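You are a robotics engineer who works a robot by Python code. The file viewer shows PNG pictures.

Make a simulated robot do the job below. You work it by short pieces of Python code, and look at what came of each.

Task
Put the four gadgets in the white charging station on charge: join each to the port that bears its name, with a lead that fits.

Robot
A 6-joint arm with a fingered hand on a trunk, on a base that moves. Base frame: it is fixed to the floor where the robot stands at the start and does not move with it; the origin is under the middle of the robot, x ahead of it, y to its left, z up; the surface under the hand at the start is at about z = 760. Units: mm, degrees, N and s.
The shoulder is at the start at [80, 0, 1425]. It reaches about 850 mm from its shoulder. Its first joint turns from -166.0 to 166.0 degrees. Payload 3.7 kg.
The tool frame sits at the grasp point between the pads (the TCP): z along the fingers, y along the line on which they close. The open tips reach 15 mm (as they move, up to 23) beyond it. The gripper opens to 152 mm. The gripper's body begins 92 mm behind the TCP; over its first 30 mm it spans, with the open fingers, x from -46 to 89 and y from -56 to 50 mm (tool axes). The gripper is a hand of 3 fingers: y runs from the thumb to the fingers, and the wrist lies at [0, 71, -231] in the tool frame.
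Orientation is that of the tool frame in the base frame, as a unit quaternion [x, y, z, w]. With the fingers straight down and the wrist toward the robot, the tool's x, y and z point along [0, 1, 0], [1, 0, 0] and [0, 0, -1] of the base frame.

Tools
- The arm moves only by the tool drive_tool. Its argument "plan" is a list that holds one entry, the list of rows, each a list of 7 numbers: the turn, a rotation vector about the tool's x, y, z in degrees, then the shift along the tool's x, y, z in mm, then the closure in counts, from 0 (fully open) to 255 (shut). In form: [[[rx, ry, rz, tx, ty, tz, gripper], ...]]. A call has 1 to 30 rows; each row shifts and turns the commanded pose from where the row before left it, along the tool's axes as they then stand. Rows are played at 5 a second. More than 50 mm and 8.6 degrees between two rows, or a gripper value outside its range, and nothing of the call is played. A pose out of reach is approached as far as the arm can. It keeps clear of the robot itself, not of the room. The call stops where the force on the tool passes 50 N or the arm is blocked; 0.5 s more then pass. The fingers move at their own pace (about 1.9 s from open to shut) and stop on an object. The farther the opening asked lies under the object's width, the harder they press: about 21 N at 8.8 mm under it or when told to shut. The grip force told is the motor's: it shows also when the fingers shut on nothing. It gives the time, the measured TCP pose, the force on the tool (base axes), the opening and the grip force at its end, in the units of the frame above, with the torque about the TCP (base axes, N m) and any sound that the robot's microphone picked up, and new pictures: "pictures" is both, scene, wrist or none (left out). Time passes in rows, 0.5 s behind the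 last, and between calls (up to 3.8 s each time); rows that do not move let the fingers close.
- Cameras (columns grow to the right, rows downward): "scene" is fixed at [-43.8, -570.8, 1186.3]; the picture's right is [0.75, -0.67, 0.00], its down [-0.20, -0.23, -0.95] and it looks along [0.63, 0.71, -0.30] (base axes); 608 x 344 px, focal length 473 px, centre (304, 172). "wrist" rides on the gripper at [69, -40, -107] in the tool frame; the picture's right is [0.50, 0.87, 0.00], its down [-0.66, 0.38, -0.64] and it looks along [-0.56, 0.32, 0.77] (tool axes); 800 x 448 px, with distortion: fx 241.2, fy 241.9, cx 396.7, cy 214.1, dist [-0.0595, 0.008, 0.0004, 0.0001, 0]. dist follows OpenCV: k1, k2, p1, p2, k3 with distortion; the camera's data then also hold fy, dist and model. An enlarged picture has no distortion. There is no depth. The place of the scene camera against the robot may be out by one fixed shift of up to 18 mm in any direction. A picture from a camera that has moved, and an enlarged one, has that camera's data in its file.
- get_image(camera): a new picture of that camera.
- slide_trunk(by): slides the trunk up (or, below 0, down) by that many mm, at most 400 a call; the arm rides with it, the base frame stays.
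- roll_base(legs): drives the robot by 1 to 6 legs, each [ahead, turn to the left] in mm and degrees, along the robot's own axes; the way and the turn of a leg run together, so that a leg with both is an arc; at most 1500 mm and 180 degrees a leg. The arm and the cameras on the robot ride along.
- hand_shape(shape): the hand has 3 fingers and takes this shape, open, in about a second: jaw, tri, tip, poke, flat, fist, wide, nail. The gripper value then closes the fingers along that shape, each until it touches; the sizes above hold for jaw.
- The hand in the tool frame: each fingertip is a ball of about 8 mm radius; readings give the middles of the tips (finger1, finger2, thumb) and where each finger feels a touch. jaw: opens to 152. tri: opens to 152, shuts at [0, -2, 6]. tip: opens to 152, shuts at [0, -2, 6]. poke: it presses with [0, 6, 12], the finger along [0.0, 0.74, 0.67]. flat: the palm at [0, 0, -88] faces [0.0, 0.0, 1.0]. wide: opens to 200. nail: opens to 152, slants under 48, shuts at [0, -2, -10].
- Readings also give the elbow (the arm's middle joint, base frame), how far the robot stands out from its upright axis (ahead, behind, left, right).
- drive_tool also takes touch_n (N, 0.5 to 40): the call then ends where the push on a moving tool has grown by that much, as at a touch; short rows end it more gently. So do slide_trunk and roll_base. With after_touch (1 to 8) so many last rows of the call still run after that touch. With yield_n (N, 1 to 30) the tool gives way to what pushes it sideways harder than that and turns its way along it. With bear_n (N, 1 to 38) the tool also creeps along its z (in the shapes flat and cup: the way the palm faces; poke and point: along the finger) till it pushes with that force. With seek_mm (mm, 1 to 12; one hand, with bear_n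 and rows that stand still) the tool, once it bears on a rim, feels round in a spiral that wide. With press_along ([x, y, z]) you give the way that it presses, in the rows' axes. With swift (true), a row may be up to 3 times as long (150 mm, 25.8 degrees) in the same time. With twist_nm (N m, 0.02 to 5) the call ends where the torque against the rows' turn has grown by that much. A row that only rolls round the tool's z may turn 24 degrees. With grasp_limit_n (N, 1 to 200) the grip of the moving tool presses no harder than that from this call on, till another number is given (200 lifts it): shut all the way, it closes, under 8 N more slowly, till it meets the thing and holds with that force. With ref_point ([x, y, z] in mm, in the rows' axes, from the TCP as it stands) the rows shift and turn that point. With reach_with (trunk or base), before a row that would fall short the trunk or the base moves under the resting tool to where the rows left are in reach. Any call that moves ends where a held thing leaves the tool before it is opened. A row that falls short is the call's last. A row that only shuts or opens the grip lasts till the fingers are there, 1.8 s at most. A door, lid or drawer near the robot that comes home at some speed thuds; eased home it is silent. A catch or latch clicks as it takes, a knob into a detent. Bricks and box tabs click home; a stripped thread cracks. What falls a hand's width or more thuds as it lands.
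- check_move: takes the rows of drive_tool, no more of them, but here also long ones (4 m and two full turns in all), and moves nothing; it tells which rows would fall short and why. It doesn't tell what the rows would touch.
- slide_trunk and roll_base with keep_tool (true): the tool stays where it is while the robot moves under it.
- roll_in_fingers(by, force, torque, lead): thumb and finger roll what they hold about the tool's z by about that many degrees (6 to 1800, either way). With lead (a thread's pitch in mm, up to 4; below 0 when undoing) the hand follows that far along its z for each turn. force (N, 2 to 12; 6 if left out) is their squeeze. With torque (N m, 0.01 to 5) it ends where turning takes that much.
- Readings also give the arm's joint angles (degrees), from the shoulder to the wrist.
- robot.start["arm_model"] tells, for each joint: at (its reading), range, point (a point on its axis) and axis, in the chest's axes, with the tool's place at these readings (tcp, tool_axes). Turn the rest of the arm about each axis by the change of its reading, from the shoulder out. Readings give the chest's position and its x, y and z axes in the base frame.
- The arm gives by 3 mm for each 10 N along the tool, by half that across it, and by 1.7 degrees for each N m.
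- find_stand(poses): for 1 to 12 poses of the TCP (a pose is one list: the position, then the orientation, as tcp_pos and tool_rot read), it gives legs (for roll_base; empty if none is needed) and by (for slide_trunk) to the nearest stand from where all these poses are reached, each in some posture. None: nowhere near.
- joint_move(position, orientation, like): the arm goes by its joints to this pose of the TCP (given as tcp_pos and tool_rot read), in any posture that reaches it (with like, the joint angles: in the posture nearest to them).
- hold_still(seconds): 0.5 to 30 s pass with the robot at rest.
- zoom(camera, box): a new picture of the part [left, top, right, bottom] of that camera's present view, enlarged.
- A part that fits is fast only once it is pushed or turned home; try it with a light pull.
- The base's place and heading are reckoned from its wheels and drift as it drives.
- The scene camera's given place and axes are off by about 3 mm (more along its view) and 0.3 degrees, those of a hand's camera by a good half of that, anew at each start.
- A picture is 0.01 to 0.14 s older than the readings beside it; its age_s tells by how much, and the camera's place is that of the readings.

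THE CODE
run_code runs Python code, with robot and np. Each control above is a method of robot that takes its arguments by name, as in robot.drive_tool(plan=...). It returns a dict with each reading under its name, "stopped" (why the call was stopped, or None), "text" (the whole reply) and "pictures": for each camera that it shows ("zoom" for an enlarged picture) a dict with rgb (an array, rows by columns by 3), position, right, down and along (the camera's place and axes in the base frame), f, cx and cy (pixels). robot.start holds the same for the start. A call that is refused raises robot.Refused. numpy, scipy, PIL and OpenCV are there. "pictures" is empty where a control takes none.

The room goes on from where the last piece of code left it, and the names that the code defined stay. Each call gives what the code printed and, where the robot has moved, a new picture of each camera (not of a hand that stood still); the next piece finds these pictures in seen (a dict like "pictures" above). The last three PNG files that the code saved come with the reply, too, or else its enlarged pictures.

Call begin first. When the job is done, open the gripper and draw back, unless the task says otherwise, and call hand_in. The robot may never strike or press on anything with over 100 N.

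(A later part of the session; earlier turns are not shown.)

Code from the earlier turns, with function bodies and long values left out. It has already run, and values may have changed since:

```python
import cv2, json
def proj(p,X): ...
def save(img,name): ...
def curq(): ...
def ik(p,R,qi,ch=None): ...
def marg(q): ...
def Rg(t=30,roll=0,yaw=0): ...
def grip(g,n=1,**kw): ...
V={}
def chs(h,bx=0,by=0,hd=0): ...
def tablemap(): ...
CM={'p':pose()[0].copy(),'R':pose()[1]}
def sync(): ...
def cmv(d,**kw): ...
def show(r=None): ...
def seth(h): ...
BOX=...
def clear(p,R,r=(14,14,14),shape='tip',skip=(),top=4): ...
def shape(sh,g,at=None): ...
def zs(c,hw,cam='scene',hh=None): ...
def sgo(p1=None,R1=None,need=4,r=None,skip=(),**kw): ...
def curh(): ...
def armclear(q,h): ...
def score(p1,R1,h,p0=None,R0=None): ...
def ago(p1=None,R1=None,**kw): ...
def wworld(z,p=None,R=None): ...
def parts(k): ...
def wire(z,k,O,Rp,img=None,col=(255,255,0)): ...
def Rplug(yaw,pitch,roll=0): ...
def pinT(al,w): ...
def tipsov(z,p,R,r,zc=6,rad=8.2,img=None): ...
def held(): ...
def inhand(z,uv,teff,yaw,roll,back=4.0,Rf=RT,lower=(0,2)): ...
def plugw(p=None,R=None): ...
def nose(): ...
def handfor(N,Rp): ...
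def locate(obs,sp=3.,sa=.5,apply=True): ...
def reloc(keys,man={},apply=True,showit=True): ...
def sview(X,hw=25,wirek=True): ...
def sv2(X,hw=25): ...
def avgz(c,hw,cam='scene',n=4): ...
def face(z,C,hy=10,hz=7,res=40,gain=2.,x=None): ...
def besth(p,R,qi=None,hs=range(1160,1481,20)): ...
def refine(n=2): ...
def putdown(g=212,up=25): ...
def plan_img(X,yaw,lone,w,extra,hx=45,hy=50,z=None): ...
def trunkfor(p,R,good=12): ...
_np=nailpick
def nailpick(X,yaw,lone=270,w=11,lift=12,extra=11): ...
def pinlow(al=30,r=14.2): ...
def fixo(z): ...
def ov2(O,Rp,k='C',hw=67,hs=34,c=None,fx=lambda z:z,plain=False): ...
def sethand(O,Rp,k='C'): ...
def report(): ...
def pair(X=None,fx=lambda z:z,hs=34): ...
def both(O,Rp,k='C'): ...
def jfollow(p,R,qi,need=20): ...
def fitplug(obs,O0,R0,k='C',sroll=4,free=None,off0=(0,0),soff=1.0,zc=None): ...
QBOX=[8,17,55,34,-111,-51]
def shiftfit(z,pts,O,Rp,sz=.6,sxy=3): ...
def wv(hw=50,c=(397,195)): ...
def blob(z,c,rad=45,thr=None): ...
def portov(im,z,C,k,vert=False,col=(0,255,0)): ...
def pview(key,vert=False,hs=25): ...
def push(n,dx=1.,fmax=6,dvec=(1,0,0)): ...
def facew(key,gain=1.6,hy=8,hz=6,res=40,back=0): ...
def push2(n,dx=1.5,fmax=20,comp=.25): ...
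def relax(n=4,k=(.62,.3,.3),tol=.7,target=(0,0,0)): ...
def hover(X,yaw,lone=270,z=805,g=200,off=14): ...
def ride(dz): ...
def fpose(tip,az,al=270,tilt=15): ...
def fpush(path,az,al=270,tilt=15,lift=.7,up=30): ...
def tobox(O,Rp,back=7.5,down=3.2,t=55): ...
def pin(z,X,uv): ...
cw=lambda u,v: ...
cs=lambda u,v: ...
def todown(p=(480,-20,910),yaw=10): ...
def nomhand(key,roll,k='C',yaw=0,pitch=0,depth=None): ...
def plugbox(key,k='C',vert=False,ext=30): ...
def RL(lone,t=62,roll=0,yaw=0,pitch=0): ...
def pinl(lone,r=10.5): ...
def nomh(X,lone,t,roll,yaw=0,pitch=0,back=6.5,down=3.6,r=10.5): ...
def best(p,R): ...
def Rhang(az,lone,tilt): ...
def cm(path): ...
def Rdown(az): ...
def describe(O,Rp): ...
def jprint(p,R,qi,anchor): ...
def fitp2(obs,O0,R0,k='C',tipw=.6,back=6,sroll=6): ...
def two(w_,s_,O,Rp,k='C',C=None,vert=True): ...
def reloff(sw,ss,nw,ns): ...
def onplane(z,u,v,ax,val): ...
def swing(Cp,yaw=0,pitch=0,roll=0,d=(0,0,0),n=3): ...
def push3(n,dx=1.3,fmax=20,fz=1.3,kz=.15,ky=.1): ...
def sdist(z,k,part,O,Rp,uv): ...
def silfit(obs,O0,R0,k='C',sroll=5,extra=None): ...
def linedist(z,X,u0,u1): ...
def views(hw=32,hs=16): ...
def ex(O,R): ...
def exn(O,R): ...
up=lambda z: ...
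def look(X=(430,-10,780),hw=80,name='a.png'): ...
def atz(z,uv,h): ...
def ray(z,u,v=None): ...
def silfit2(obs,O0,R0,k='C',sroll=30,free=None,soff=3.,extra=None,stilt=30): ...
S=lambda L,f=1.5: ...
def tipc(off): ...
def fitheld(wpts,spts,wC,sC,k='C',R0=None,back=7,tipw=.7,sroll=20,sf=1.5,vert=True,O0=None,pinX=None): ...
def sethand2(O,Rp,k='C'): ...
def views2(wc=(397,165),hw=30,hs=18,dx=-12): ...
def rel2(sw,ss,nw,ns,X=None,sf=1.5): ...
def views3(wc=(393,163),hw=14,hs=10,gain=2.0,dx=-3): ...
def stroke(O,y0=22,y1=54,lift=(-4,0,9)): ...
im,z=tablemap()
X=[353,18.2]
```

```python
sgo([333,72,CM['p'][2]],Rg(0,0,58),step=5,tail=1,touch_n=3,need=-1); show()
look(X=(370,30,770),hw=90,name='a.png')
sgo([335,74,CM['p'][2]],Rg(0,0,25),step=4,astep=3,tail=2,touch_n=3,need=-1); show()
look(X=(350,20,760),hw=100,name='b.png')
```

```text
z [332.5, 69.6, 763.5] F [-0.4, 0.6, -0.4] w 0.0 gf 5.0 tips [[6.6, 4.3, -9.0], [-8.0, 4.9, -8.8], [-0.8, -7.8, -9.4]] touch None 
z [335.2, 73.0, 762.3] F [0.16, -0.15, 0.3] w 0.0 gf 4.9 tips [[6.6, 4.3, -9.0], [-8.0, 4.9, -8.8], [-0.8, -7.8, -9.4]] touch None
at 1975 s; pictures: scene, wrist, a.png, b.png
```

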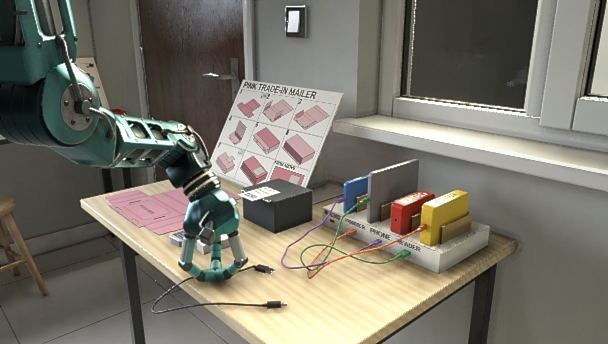

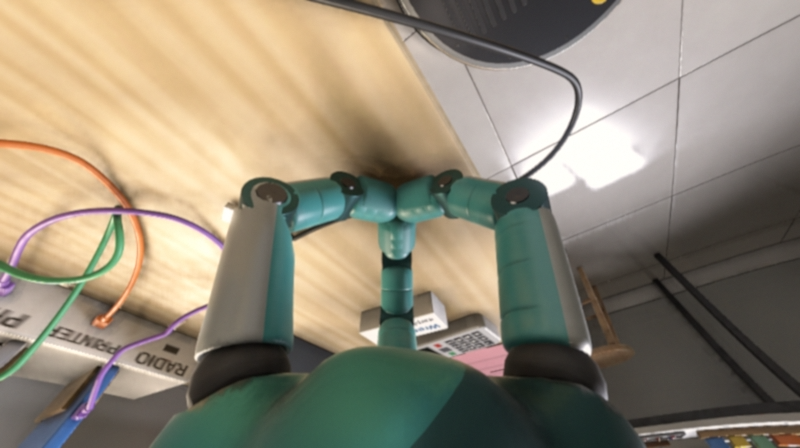

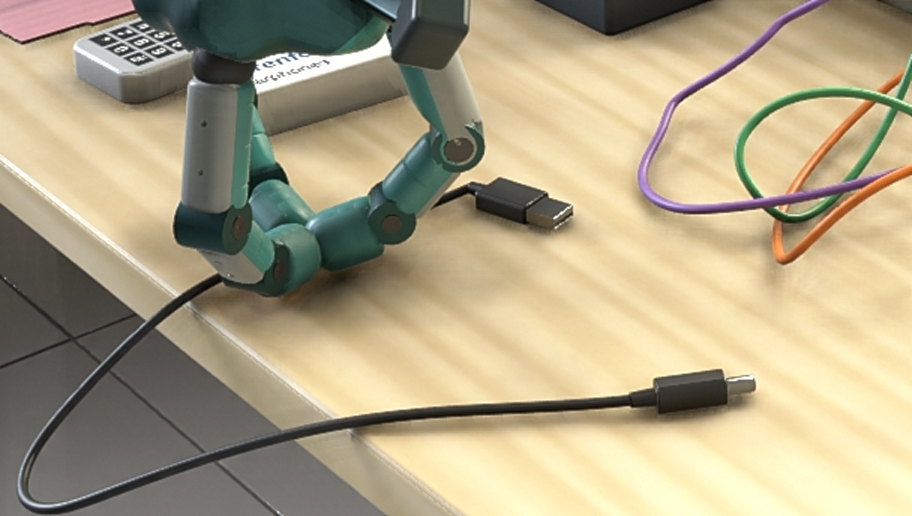

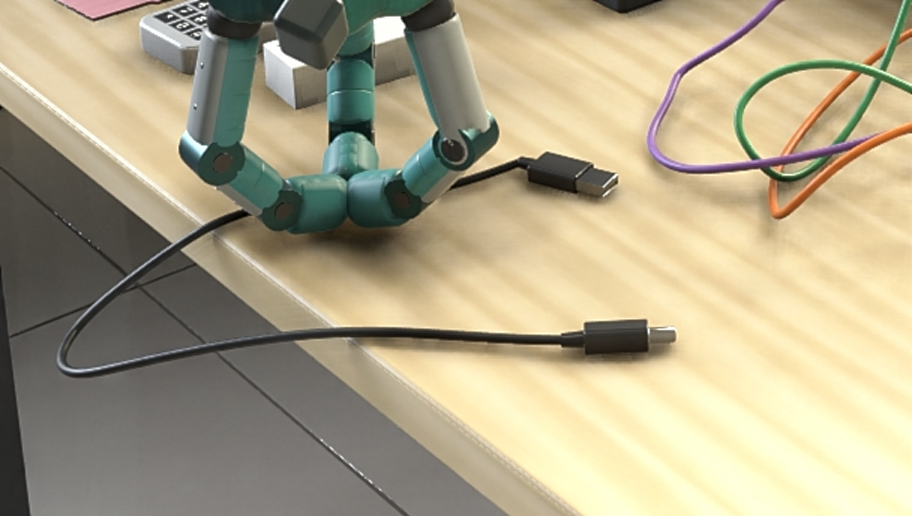

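```python
z=V['os']; a=atz(z,np.array([532,163])/1.5,764); b=atz(z,np.array([608,186])/1.5,764); print(a.round(),b.round(),np.degrees(np.arctan2(*(b-a)[[1,0]])))
print('barrel',atz(z,np.array([585,338])/1.5,765).round(),atz(z,np.array([675,334])/1.5,765).round())
for yaw in (-30,-45,-60,-75,-120):
  for zz in (755,800):
    print(yaw,zz,[ (h,round(float(marg(q)),0),round(float(e),1)) for h in (1380,1400,1420,1440,1460) for q,e in [ik(np.array([412,45,zz],float),Rg(0,0,yaw),[0,15,80,-40,-95,-95-yaw],chs(h))]])
```

```text
[413.  58. 764.] [424.  23. 764.] -72.4787114302162
barrel [352. -56. 765.] [377. -75. 765.]
-30 755 [(1380, 5.0, 0.0), (1400, 10.0, 0.0), (1420, 16.0, 0.0), (1440, 23.0, 0.0), (1460, 11.0, 1.9)]
-30 800 [(1380, 0.0, 15.9), (1400, 0.0, 0.0), (1420, 4.0, 0.0), (1440, 9.0, 0.0), (1460, 14.0, 0.0)]
-45 755 [(1380, 1.0, 0.0), (1400, 7.0, 0.0), (1420, 13.0, 0.0), (1440, 22.0, 0.0), (1460, 11.0, 7.9)]
-45 800 [(1380, 0.0, 34.1), (1400, 0.0, 16.9), (1420, 0.0, 0.0), (1440, 5.0, 0.0), (1460, 11.0, 0.0)]
-60 755 [(1380, 0.0, 4.3), (1400, 4.0, 0.0), (1420, 12.0, 0.0), (1440, 17.0, 0.0), (1460, 11.0, 11.9)]
-60 800 [(1380, 0.0, 43.4), (1400, 0.0, 26.2), (1420, 0.0, 8.7), (1440, 3.0, 0.0), (1460, 10.0, 0.0)]
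-75 755 [(1380, 0.0, 8.0), (1400, 3.0, 0.0), (1420, 11.0, 0.0), (1440, 11.0, 1.5), (1460, 11.0, 14.0)]
-75 800 [(1380, 0.0, 46.1), (1400, 0.0, 29.6), (1420, 0.0, 12.4), (1440, 2.0, 0.0), (1460, 9.0, 0.0)]
-120 755 [(1380, 1.0, 0.0), (1400, 7.0, 0.0), (1420, 13.0, 0.0), (1440, 22.0, 0.0), (1460, 11.0, 7.7)]
-120 800 [(1380, 0.0, 33.6), (1400, 0.0, 16.4), (1420, 0.0, 0.0), (1440, 5.0, 0.0), (1460, 11.0, 0.0)]
at 1975 s; pictures: none, as the robot has not moved
```

```python
sgo([324,66,CM['p'][2]],Rg(0,0,48),step=3,astep=3,tail=1,touch_n=3,need=-1)
r=cmv([0,0,755-CM['p'][2]],step=1.5,touch_n=1.5,quiet=True); show()
look(X=(350,20,760),hw=100,name='a.png')
for g in (249,244,238,230,220): grip(g,2,grasp_limit_n=200)
cmv([0,0,40],step=8,quiet=True,tail=2)
look(X=(350,20,760),hw=100,name='b.png')
```

```text
z [322.7, 64.3, 760.2] F [0.7, -0.8, 0.9] w 0.0 gf 5.3 tips [[6.6, 4.3, -9.0], [-7.4, 4.0, -9.1], [-0.8, -7.8, -9.4]] touch None stopped in row 5: the force on the tool changed by as much as was asked; the commanded pose now lies on the row's line, as far along as the tool got
at 1984 s; pictures: scene, wrist, a.png, b.png
```

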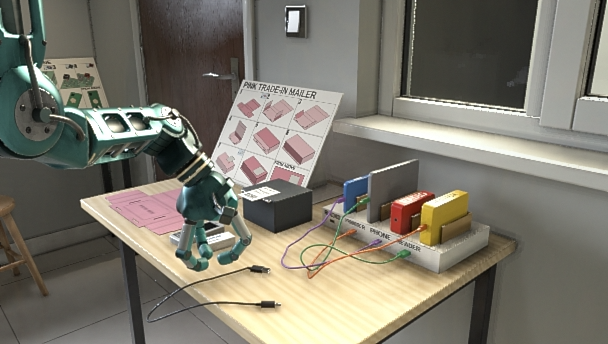

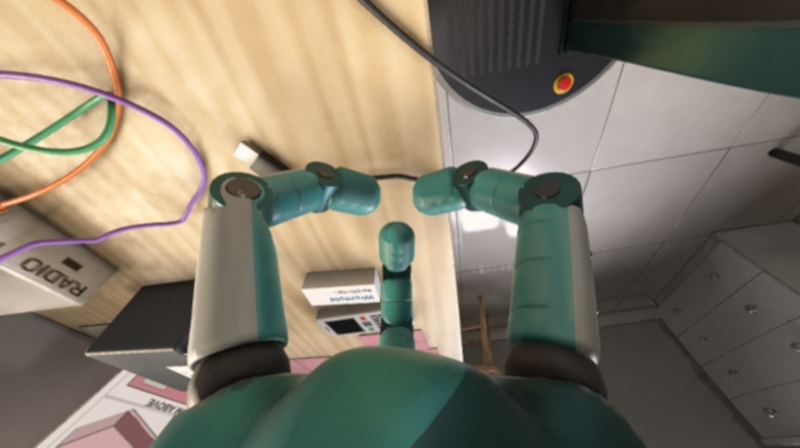

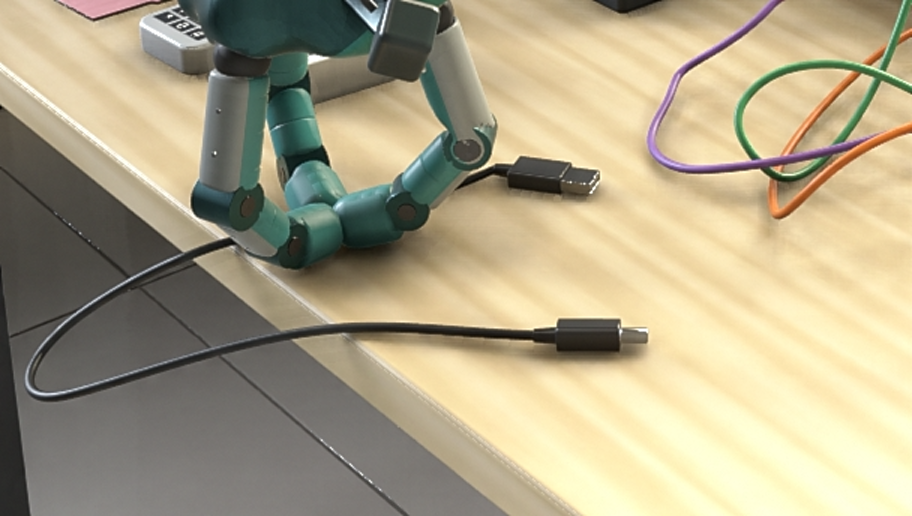

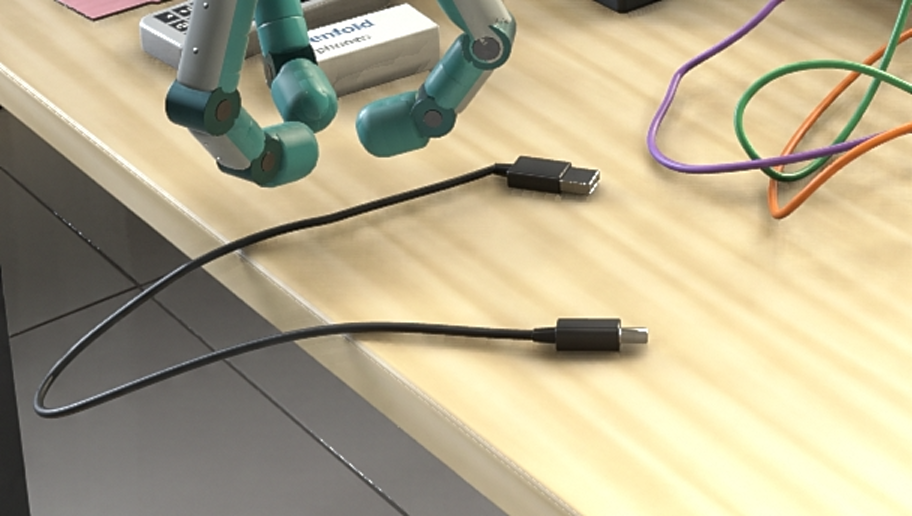

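```python
z=V['os']; a=atz(z,np.array([556,335])/1.5,765); b=atz(z,np.array([648,335])/1.5,765); hd=np.degrees(np.arctan2(*(b-a)[[1,0]])); print(a.round(),b.round(),hd)
Xb=a+(b-a)*11/31
for yaw in (hd,hd+60):
  for zz in (755,800):
    print(round(yaw),zz,[ (h,round(float(marg(q)),0),round(float(e),1)) for h in (1400,1420,1440,1460,1478) for q,e in [ik(np.array([Xb[0],Xb[1],zz],float),Rg(0,0,yaw),[0,15,80,-40,-95,-95-yaw],chs(h))]])
ago([340,-10,825],Rg(0,0,35),step=15,astep=6)
hover(Xb,hd+60,z=812,g=205,off=10)
save(plan_img(Xb,hd+60,150,10,16,hx=50,hy=50),'a.png')
```

```text
[346. -47. 765.] [369. -69. 765.] -42.282933176137284
-42 755 [(1400, 8.0, 0.0), (1420, 12.0, 0.0), (1440, 17.0, 0.0), (1460, 22.0, 0.0), (1478, 28.0, 0.0)]
-42 800 [(1400, 0.0, 4.1), (1420, 3.0, 0.0), (1440, 7.0, 0.0), (1460, 11.0, 0.0), (1478, 15.0, 0.0)]
18 755 [(1400, 41.0, 0.0), (1420, 44.0, 0.0), (1440, 48.0, 0.0), (1460, 51.0, 0.0), (1478, 55.0, 0.0)]
18 800 [(1400, 33.0, 0.0), (1420, 36.0, 0.0), (1440, 40.0, 0.0), (1460, 43.0, 0.0), (1478, 46.0, 0.0)]
refine [-0.48 -0.72 -1.03] [0.06 0.09 0.19]
at 1988 s; pictures: scene, wrist, a.png
```

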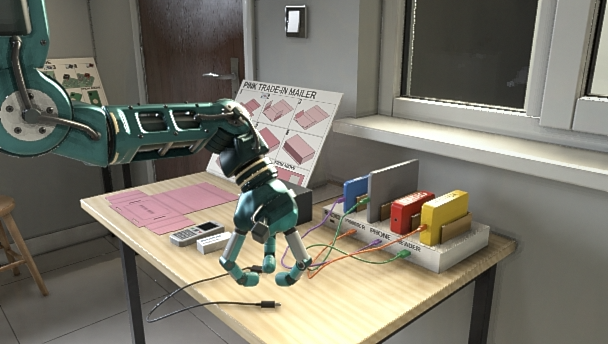

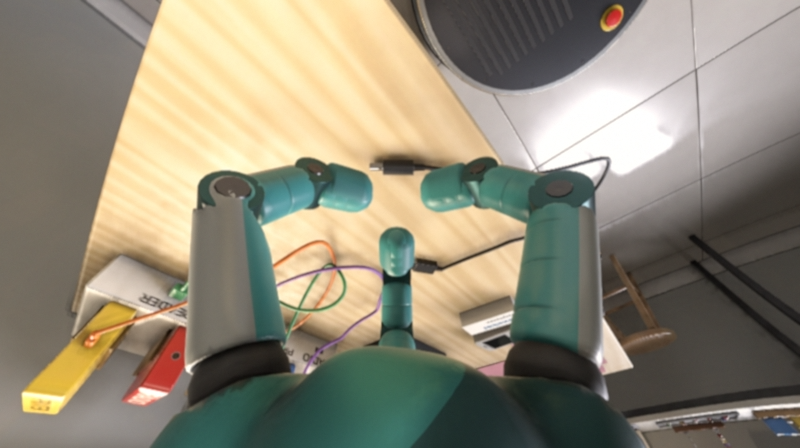

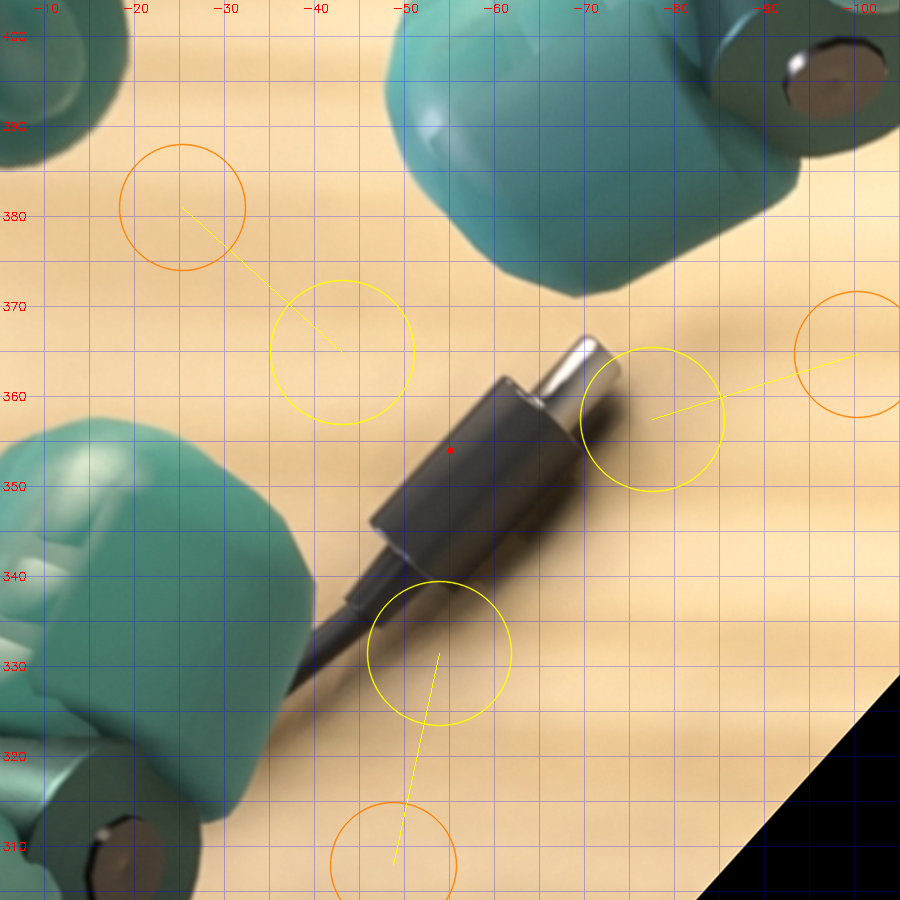

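```python
Xb=[350.8,-57.3]
print(nailpick(Xb,17,150,9,lift=8,extra=17))
look(X=(350,-30,765),hw=70,name='a.png')
```

```text
z [348.5, -60.3, 758.1] F [0.2, 0.1, 0.5] w 26.3 gf 0.1 tips [[18.3, 10.7, -10.6], [-17.7, 11.2, -10.5], [0.2, -21.4, -10.1]] touch [None, None, [-0.4, -21.7, -2.4]] stopped in row 19: the force on the tool changed by as much as was asked; the commanded pose now lies on the row's line, as far along as the tool got
z [348.9, -60.1, 758.9] F [-0.54, 0.04, 2.61] w 26.3 gf 0.1 tips [[18.3, 10.7, -10.6], [-17.7, 11.2, -10.5], [0.2, -21.4, -10.1]] touch [[17.4, 11.8, -2.1], None, [-0.6, -20.9, -1.5]] 
z [350.0, -59.4, 757.4] F [-0.14, 0.15, 3.28] w 14.6 gf 5.3 tips [[11.3, 6.6, -11.1], [-12.9, 8.6, -11.1], [-0.2, -15.1, -11.5]] touch [[5.5, 9.0, -8.8], [-9.0, 5.8, -7.0], [-2.6, -9.7, -10.3]] 
z [349.9, -61.1, 766.4] F [-0.54, -0.13, 0.05] w 14.4 gf 4.9 tips [[10.6, 5.9, -11.0], [-13.9, 7.0, -11.2], [0.7, -14.2, -10.5]] touch [[4.3, 8.9, -7.3], [-6.5, 5.0, -10.3], [-3.0, -9.3, -9.7]] 
True
at 1996 s; pictures: scene, wrist, pick.png, a.png
```

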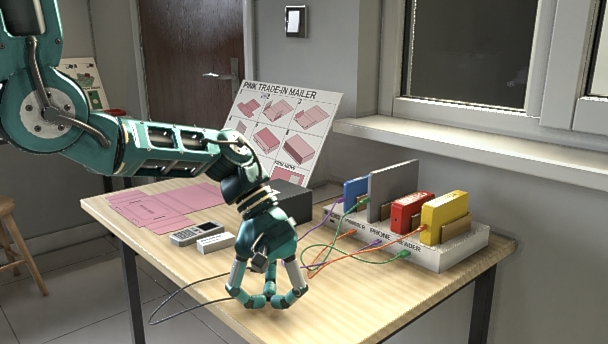

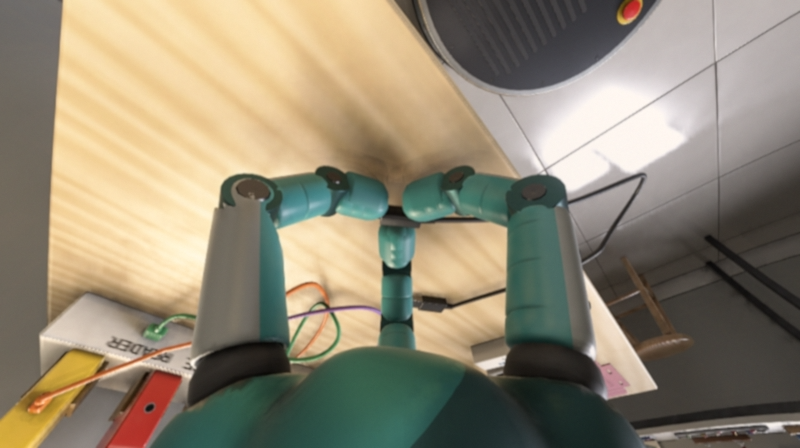

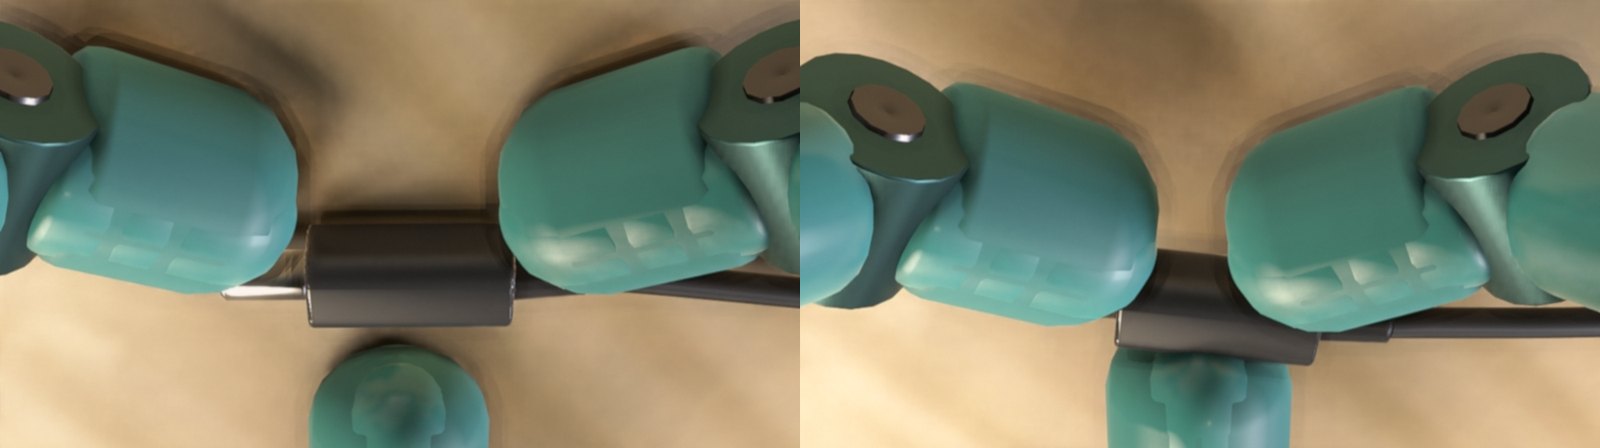

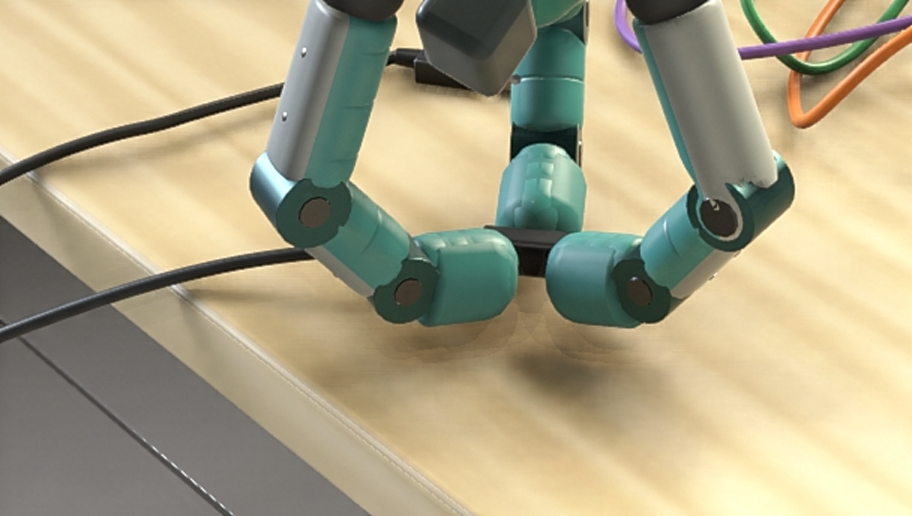

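```python
ago([422,-128,767],Rg(0,0,20),step=6,astep=3,tail=1,touch_n=3,need=-1); show()
r=cmv([0,0,754-CM['p'][2]],step=1.5,touch_n=1.5,quiet=True); show()
for g in (232,225,215,205): grip(g,2,grasp_limit_n=200)
cmv([0,0,50],step=8,quiet=True,tail=2)
look(X=(370,-20,760),hw=105,name='a.png')
```

```text
z [421.9, -128.5, 767.5] F [0.3, -0.2, -0.5] w 13.3 gf 4.8 tips [[10.6, 5.9, -11.0], [-13.9, 7.0, -11.2], [0.7, -14.2, -10.5]] touch [[4.9, 8.6, -8.3], [-7.9, 5.4, -9.8], [-3.7, -9.2, -9.5]] 
z [422.0, -129.5, 758.8] F [0.9, 0.1, -0.1] w 11.9 gf 4.6 tips [[10.6, 5.9, -11.0], [-12.8, 7.5, -10.5], [0.7, -14.2, -10.5]] touch [[4.0, 7.9, -7.4], [-7.7, 5.3, -7.6], [-3.2, -8.4, -8.7]] stopped in row 9: the force on the tool changed by as much as was asked; the commanded pose now lies on the row's line, as far along as the tool got
at 2008 s; pictures: scene, wrist, a.png
```

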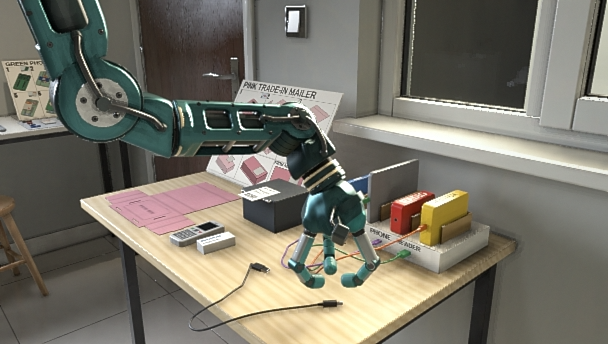

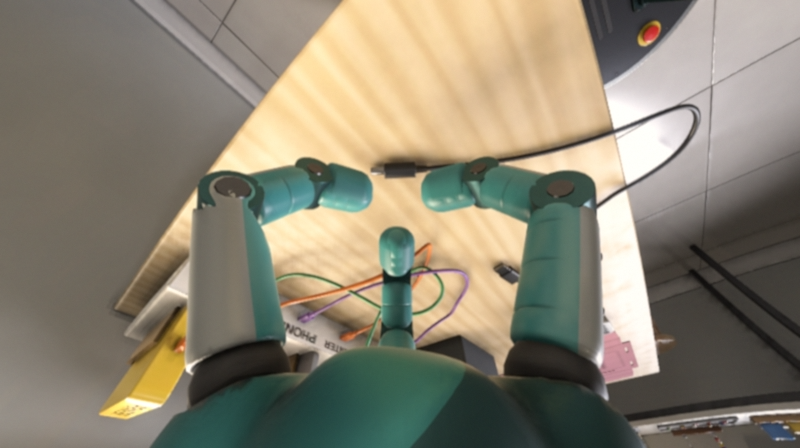

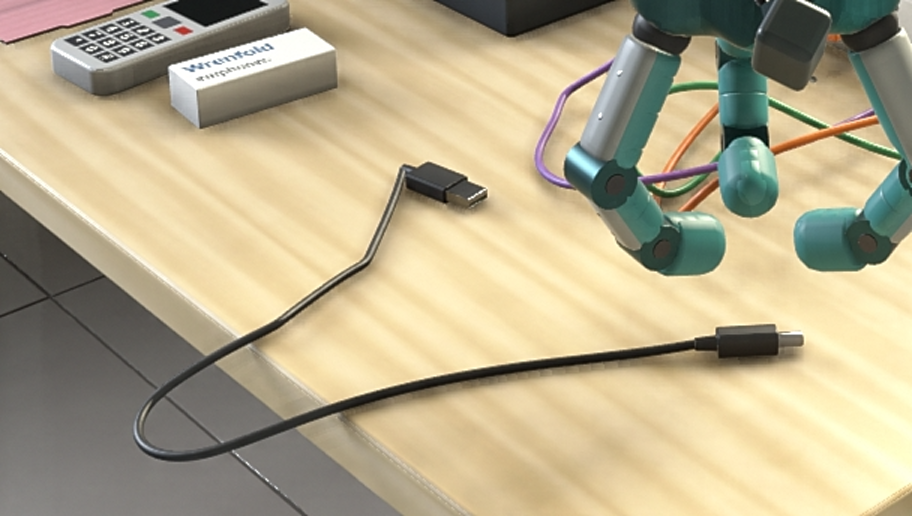

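```python
z=V['os']; a=atz(z,np.array([417,175])/1.5,764); b=atz(z,np.array([478,199])/1.5,764); hd=np.degrees(np.arctan2(*(b-a)[[1,0]])); print(a.round(),b.round(),hd)
Xa=a+(b-a)*11/34
ago([400,-60,835],Rg(0,0,15),step=15,astep=6); seth(1470)
ago([400,30,825],Rg(0,0,0),step=15,astep=6)
R=Rg(0,0,hd); p=np.r_[Xa[:2],802]+R.apply([.866,-.5,0])*8; print(p,score(p,R,curh()))
sgo(p,R,g=200,step=12,astep=6,tail=2); refine(1); print(curq(),curh())
save(plan_img(Xa,hd,270,7.6,24,hx=50,hy=50),'a.png')
```

```text
[413.  64. 764.] [420.  30. 764.] -78.9168487560834
[409.87  58.95 802.  ] 8.875256793715266
refine [1.07 0.28 0.8 ] [ 0.11 -0.29 -0.37]
[ -10.2   27.7   34.6   -0.3 -102.    -0.6] 1471.5
at 2016 s; pictures: scene, wrist, a.png
```

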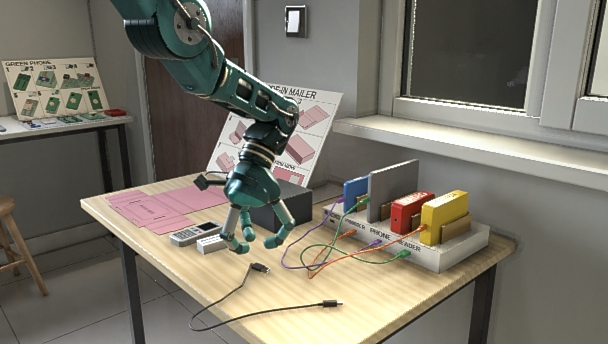

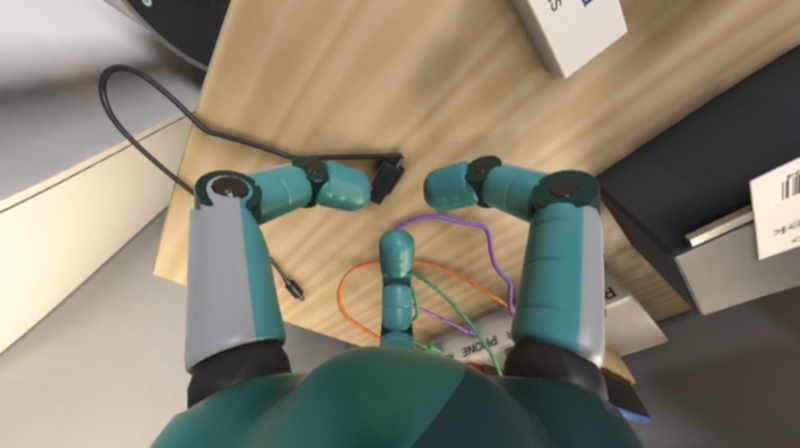

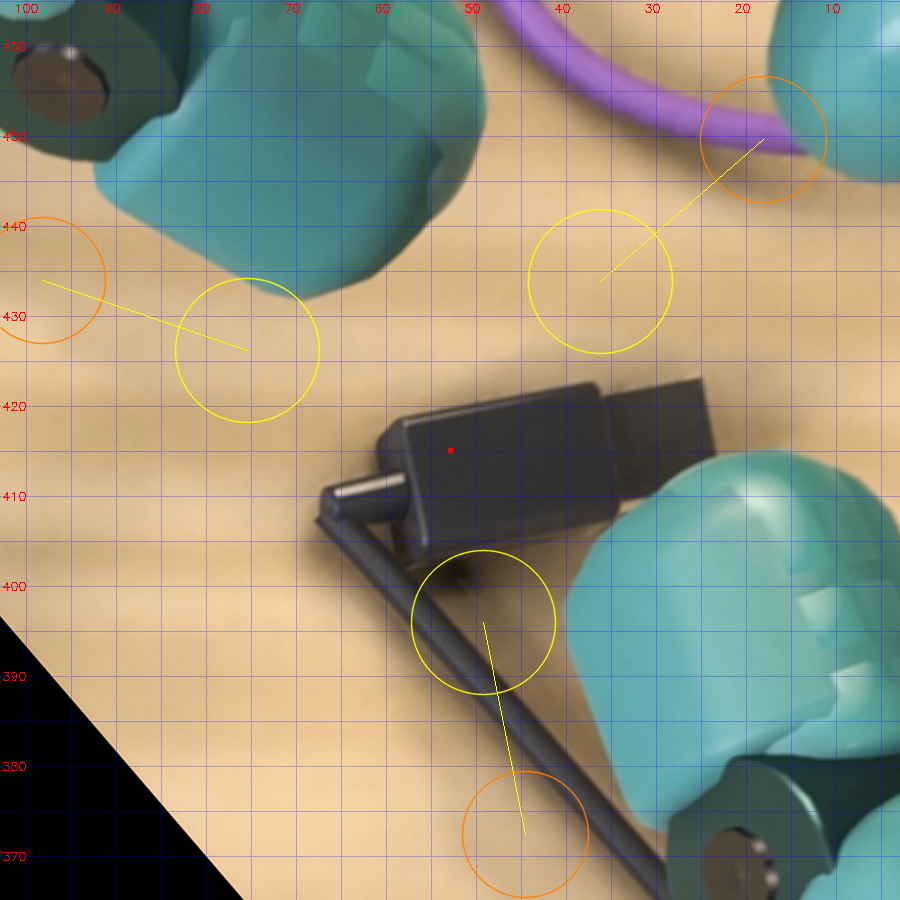

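```python
ride(-25); keep=dict(CM); seth(1428); refine(1)
Xa=[412.0,46.5]
print(score(np.array([415,47,754.]),Rg(0,0,-79),curh()))
print(_np(Xa,-79,270,7.6,7,23))
look(X=(410,40,765),hw=60,name='a.png')
```

```text
refine [-0.4   0.27  0.03] [ 0. -0.  0.]
5.671072878688321
z [415.0, 46.9, 758.7] F [0.3, -0.6, 1.5] w 30.4 gf 0.1 tips [[19.6, 12.2, -9.8], [-19.3, 12.1, -9.8], [-0.7, -23.3, -10.1]] touch [[20.1, 11.2, -1.3], None, [-0.1, -22.7, -1.6]] stopped in row 19: the force on the tool changed by as much as was asked; the commanded pose now lies on the row's line, as far along as the tool got
z [415.1, 46.9, 758.6] F [-0.12, -0.2, 2.86] w 30.4 gf 0.1 tips [[19.6, 12.2, -9.8], [-19.3, 12.1, -9.8], [-0.7, -23.3, -10.1]] touch [[20.3, 11.7, -2.3], None, [0.1, -22.2, -2.1]] 
z [415.3, 46.8, 758.5] F [-0.26, 0.25, 3.34] w 21.1 gf 5.3 tips [[17.5, 9.5, -9.6], [-12.7, 7.0, -9.8], [0.4, -19.8, -10.0]] touch [[13.4, 4.2, -9.6], [-9.6, 2.2, -8.3], [0.3, -15.9, -4.4]] 
z [415.3, 46.0, 764.0] F [0.24, -0.26, 0.12] w 20.4 gf 5.1 tips [[15.5, 8.8, -11.0], [-13.6, 6.5, -10.6], [0.4, -18.6, -11.3]] touch [[13.1, 4.0, -6.4], [-9.3, 2.1, -7.2], [0.8, -13.2, -9.1]] 
True
at 2028 s; pictures: scene, wrist, pick.png, a.png
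```

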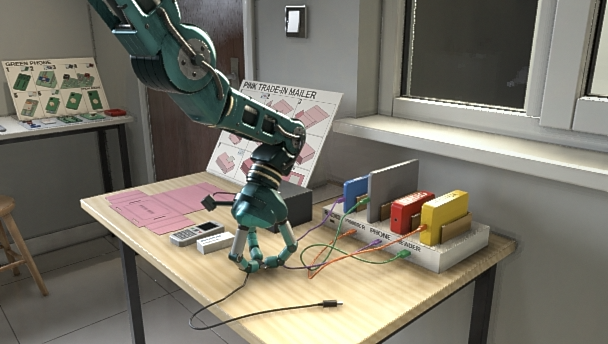

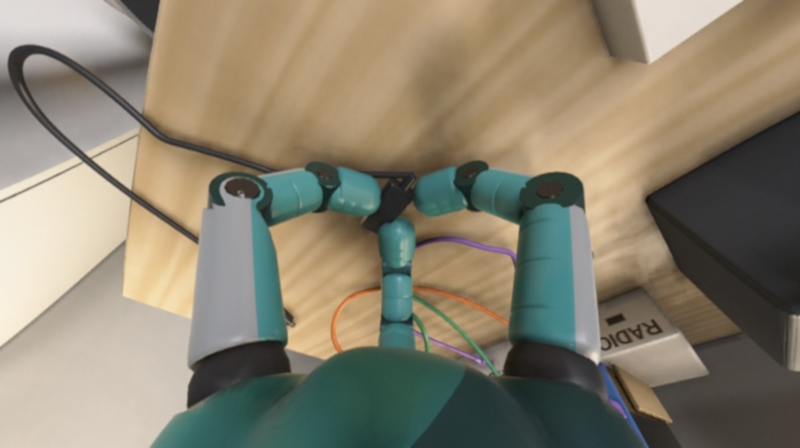

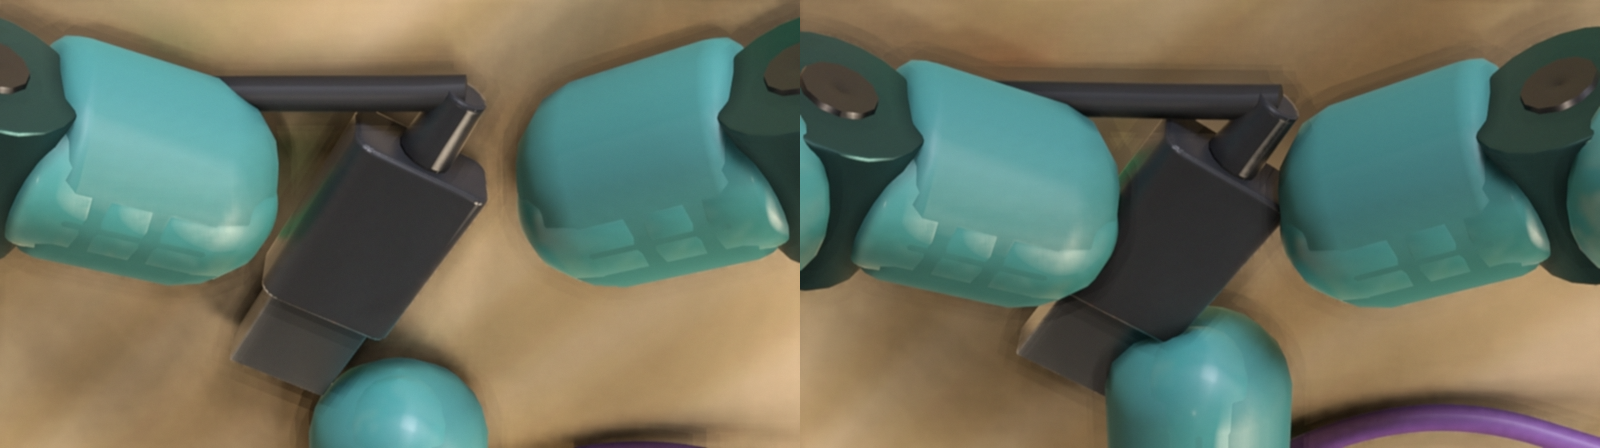

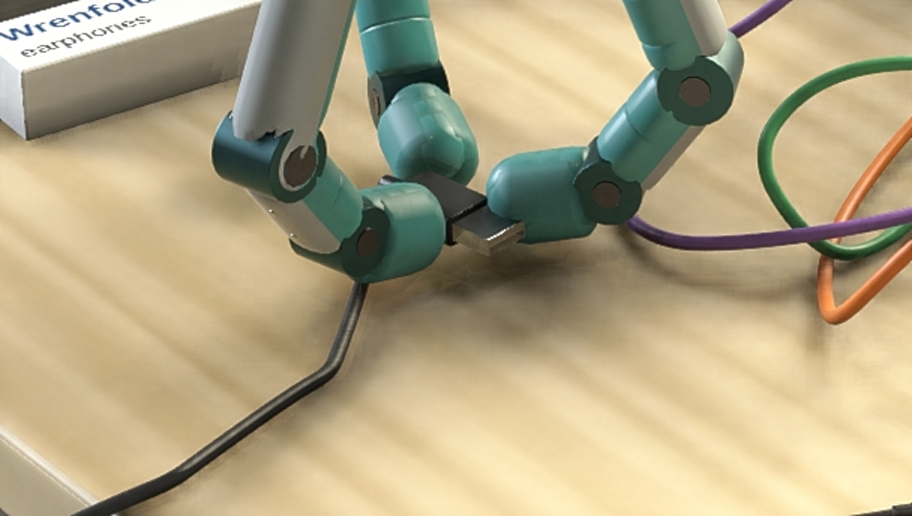

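```python
ride(12)
sgo([405,55,CM['p'][2]],Rg(0,0,-30),step=5,astep=5,tail=1,touch_n=3,need=-1); show()
ago([400,70,782],Rg(0,0,25),step=5,astep=5,tail=1,touch_n=3,need=-1); show()
ago([400,100,795],Rg(0,0,76),step=5,astep=5,tail=2,touch_n=3); show(); print(curq(),curh())
look(X=(390,60,770),hw=90,name='a.png'); V['w']=wworld(zs([397,200],60,'wrist')); save(V['w']['rgb'],'b.png')
```

```text
z [405.3, 55.6, 776.7] F [0.2, -1.0, 0.8] w 20.4 gf 5.2 tips [[15.5, 8.8, -11.0], [-13.6, 6.5, -10.6], [0.4, -18.6, -11.3]] touch [[12.7, 4.3, -6.6], [-9.5, 1.5, -7.3], [-0.3, -12.9, -9.0]] 
z [399.1, 71.3, 781.5] F [0.6, -0.2, 0.3] w 20.4 gf 5.0 tips [[15.5, 8.8, -11.0], [-13.6, 6.5, -10.6], [0.4, -18.6, -11.3]] touch [[13.4, 1.8, -5.4], [-9.0, 1.8, -7.1], [-0.2, -12.9, -9.1]] 
z [401.9, 100.8, 794.2] F [-0.01, 0.14, 0.06] w 20.4 gf 5.1 tips [[15.5, 8.8, -11.0], [-13.6, 6.5, -10.6], [0.4, -18.6, -11.3]] touch [[13.5, 3.0, -5.9], [-9.9, 1.5, -7.7], [0.4, -13.1, -8.2]] 
[ -25.2   -2.    84.1  -30.7  -53.1 -128.5] 1438.7
at 2037 s; pictures: scene, wrist, a.png, b.png
```

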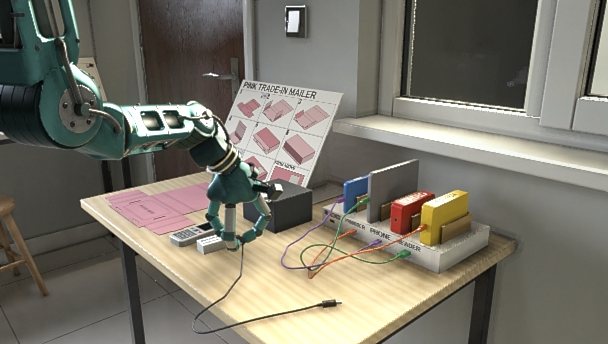

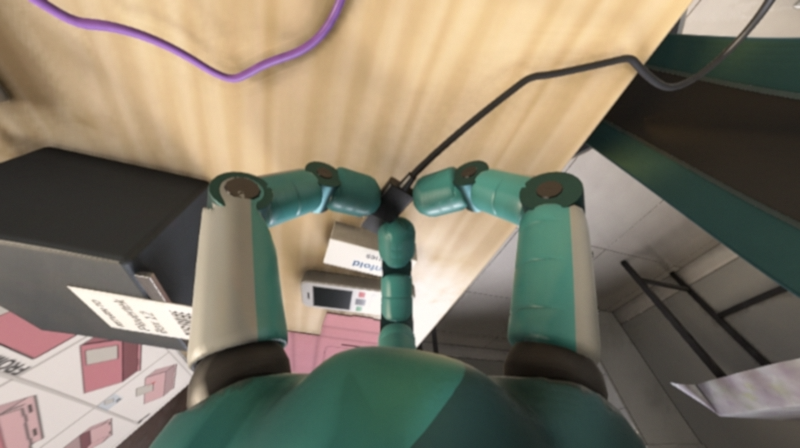

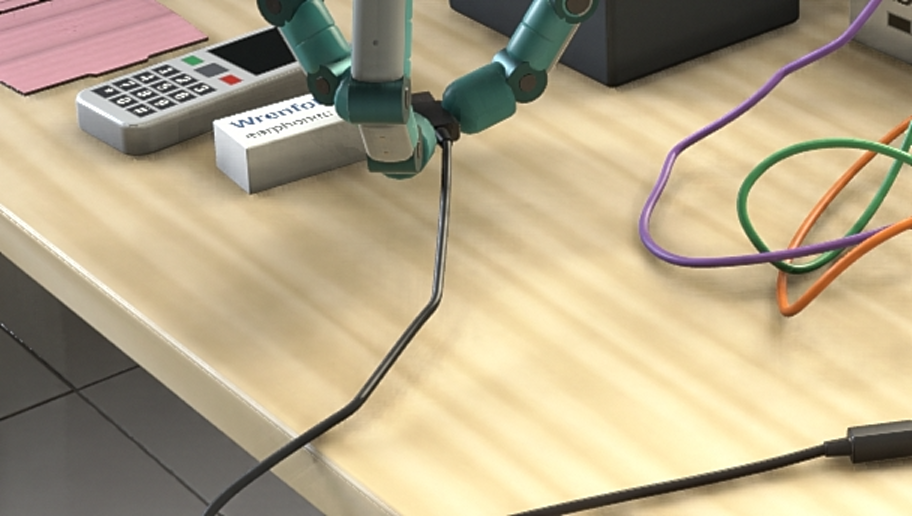

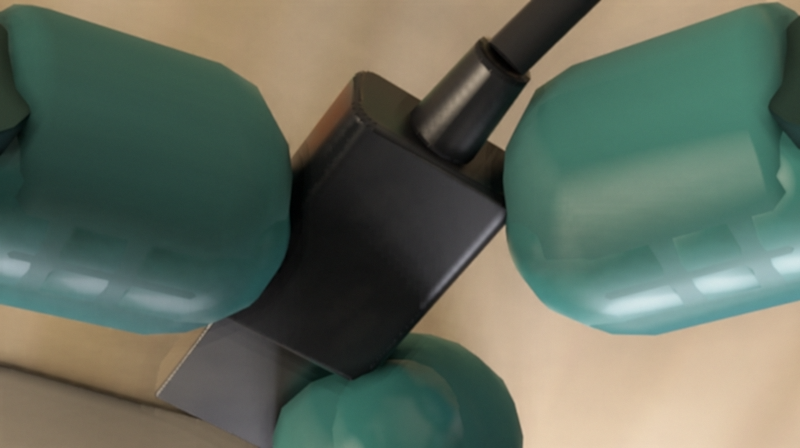

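```python
w3=V['w']
obs=[(w3,0,uv) for uv in [(292,158),(330,107),(356,73),(372,72),(405,92),(490,145),(505,222),(450,287),(395,350)]]+[(w3,2,uv) for uv in [(480,40),(529,80),(430,90),(495,130)]]+[(w3,1,uv) for uv in [(157,392),(200,420),(185,345)]]+[(w3,[22,7,4],(352,378))]
O0=CM['p']+[0,0,7]-Rplug(76,0,0).apply([11,3.6,0])
O,Rp=silfit2(obs,O0,Rplug(76,0,0),'A',sroll=5,stilt=8,extra=lambda O,R:[((O+R.apply([11,0,0]))[2]-CM['p'][2]-7)/1.])
print(Rp.as_euler('ZYX',degrees=True)); save(wire(w3,'A',O,Rp),'a.png')
HA=dict(O=CM['R'].inv().apply(O-CM['p']),R=CM['R'].inv()*Rp); print(HA['O'])
for hd in (70,76,82,90):
    pq,Rq=tobox(np.array([400,155.5,784.3]),Rplug(hd,0,0),9)
    print(hd,pq.round(1),[(h,round(float(marg(q))),round(float(e),1),round(armclear(q,h))) for h in (1340,1380,1420,1460) for q,e in [ik(pq,Rq,QBOX,chs(h))]],clear(pq,Rq,(11,11,11),top=3))
print(QBOX)
```

```text
res [ 0.12  0.09  0.03  0.08  0.02 -0.16 -0.15 -0.05 -0.04 -0.21  0.05  0.21  0.27  0.02  0.06 -0.35  0.18  0.48 -0.  ] off [0. 0.]
O [400.8  87.  801.4] axis [ 0.29  0.96 -0.03] wide az 163.3
[73.38  1.6   3.61]
[12.4  -3.9  -6.45]
70 [396.6 146.2 788.5] [(1340, 2, 0.0, 128), (1380, 10, 0.0, 128), (1420, 19, 0.0, 128), (1460, 27, 0.0, 128)] [(-5.3, 'ear', 'th0'), (1.2, 'ear', 'f20'), (4.2, 'ear', 'f10')]
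76 [397.6 145.9 788.5] [(1340, 0, 0.6, 127), (1380, 8, 0.0, 128), (1420, 18, 0.0, 128), (1460, 11, 4.0, 132)] [(-4.2, 'ear', 'th0'), (0.4, 'ear', 'f20'), (4.2, 'ear', 'f10')]
82 [398.6 145.7 788.5] [(1340, 0, 7.7, 121), (1380, 7, 0.0, 128), (1420, 19, 0.0, 128), (1460, 11, 12.7, 140)] [(-3.0, 'ear', 'th0'), (-0.4, 'ear', 'f20'), (4.2, 'ear', 'f10')]
90 [400.  145.6 788.5] [(1340, 0, 12.3, 114), (1380, 7, 0.0, 119), (1420, 19, 0.0, 119), (1460, 11, 24.3, 144)] [(-1.6, 'ear', 'f20'), (-1.6, 'ear', 'th0'), (4.2, 'ear', 'f10')]
[8, 17, 55, 34, -111, -51]
at 2037 s; pictures: a.png
```

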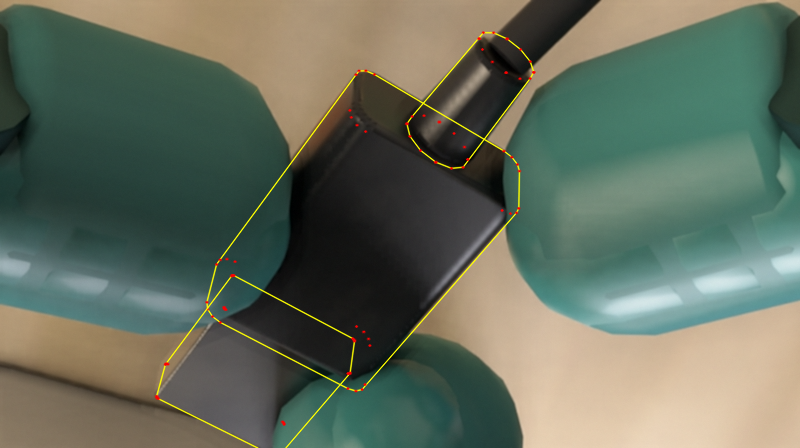

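```python
for hd in (85,88):
    pq,Rq=tobox(np.array([400,154.2,784.3]),Rplug(hd,0,0),9)
    print(hd,[(h,dz,round(float(marg(q))),round(float(e),1)) for h,dz in ((1410,0),(1410,10),(1410,25),(1475,105),(1475,90)) for q,e in [ik(pq+[0,0,dz],Rq,QBOX,chs(h))]],clear(pq,Rq,(11,11,11),top=2))
R=Rg(0,0,90); Ot=np.array([400,154.4,793.]); p=Ot-R.apply(HA['O']); print(p,(R*HA['R']).as_euler('ZYX',degrees=True))
ago([p[0],135,797],Rg(0,0,86),step=5,astep=4,tail=1,touch_n=2.5); 
sgo([p[0],p[1],792],R,step=4,astep=3,tail=2,touch_n=2.5,need=0); show(); refine(1)
look(X=(380,70,770),hw=100,name='a.png')
zw=wworld(zs([397,205],75,'wrist')); V['w']=zw
im=wire(zw,'A',CM['p']+CM['R'].apply(HA['O']),CM['R']*HA['R'])
cv2.polylines(im,[np.array([proj(zw,np.array(x,float)) for x in [(367,156.5,780.3),(435,156.5,780.3),(435,189,780.3),(367,189,780.3)]]).astype(np.int32)],True,(0,255,0),1); save(im,'b.png')
```

```text
85 [(1410, 0, 16, 0.0), (1410, 10, 12, 0.0), (1410, 25, 8, 0.0), (1475, 105, 4, 0.0), (1475, 90, 8, 0.0)] [(-1.2, 'ear', 'th0'), (0.5, 'ear', 'f20')]
88 [(1410, 0, 16, 0.0), (1410, 10, 13, 0.0), (1410, 25, 8, 0.0), (1475, 105, 4, 0.0), (1475, 90, 8, 0.0)] [(-0.7, 'ear', 'th0'), (-0.0, 'ear', 'f20')]
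[396.1  166.8  786.55] [87.38  1.6   3.61]
z [394.7, 167.2, 792.2] F [0.07, 0.6, -0.17] w 20.4 gf 5.6 tips [[15.5, 8.8, -11.0], [-13.6, 6.5, -10.6], [0.4, -18.6, -11.3]] touch [[12.6, 2.6, -5.9], [-8.6, 1.8, -7.2], [0.2, -13.3, -7.0]] 
refine [-0.9  0.4 -0.3] [-0.   -0.16  0.  ]
at 2042 s; pictures: scene, wrist, a.png, b.png
```

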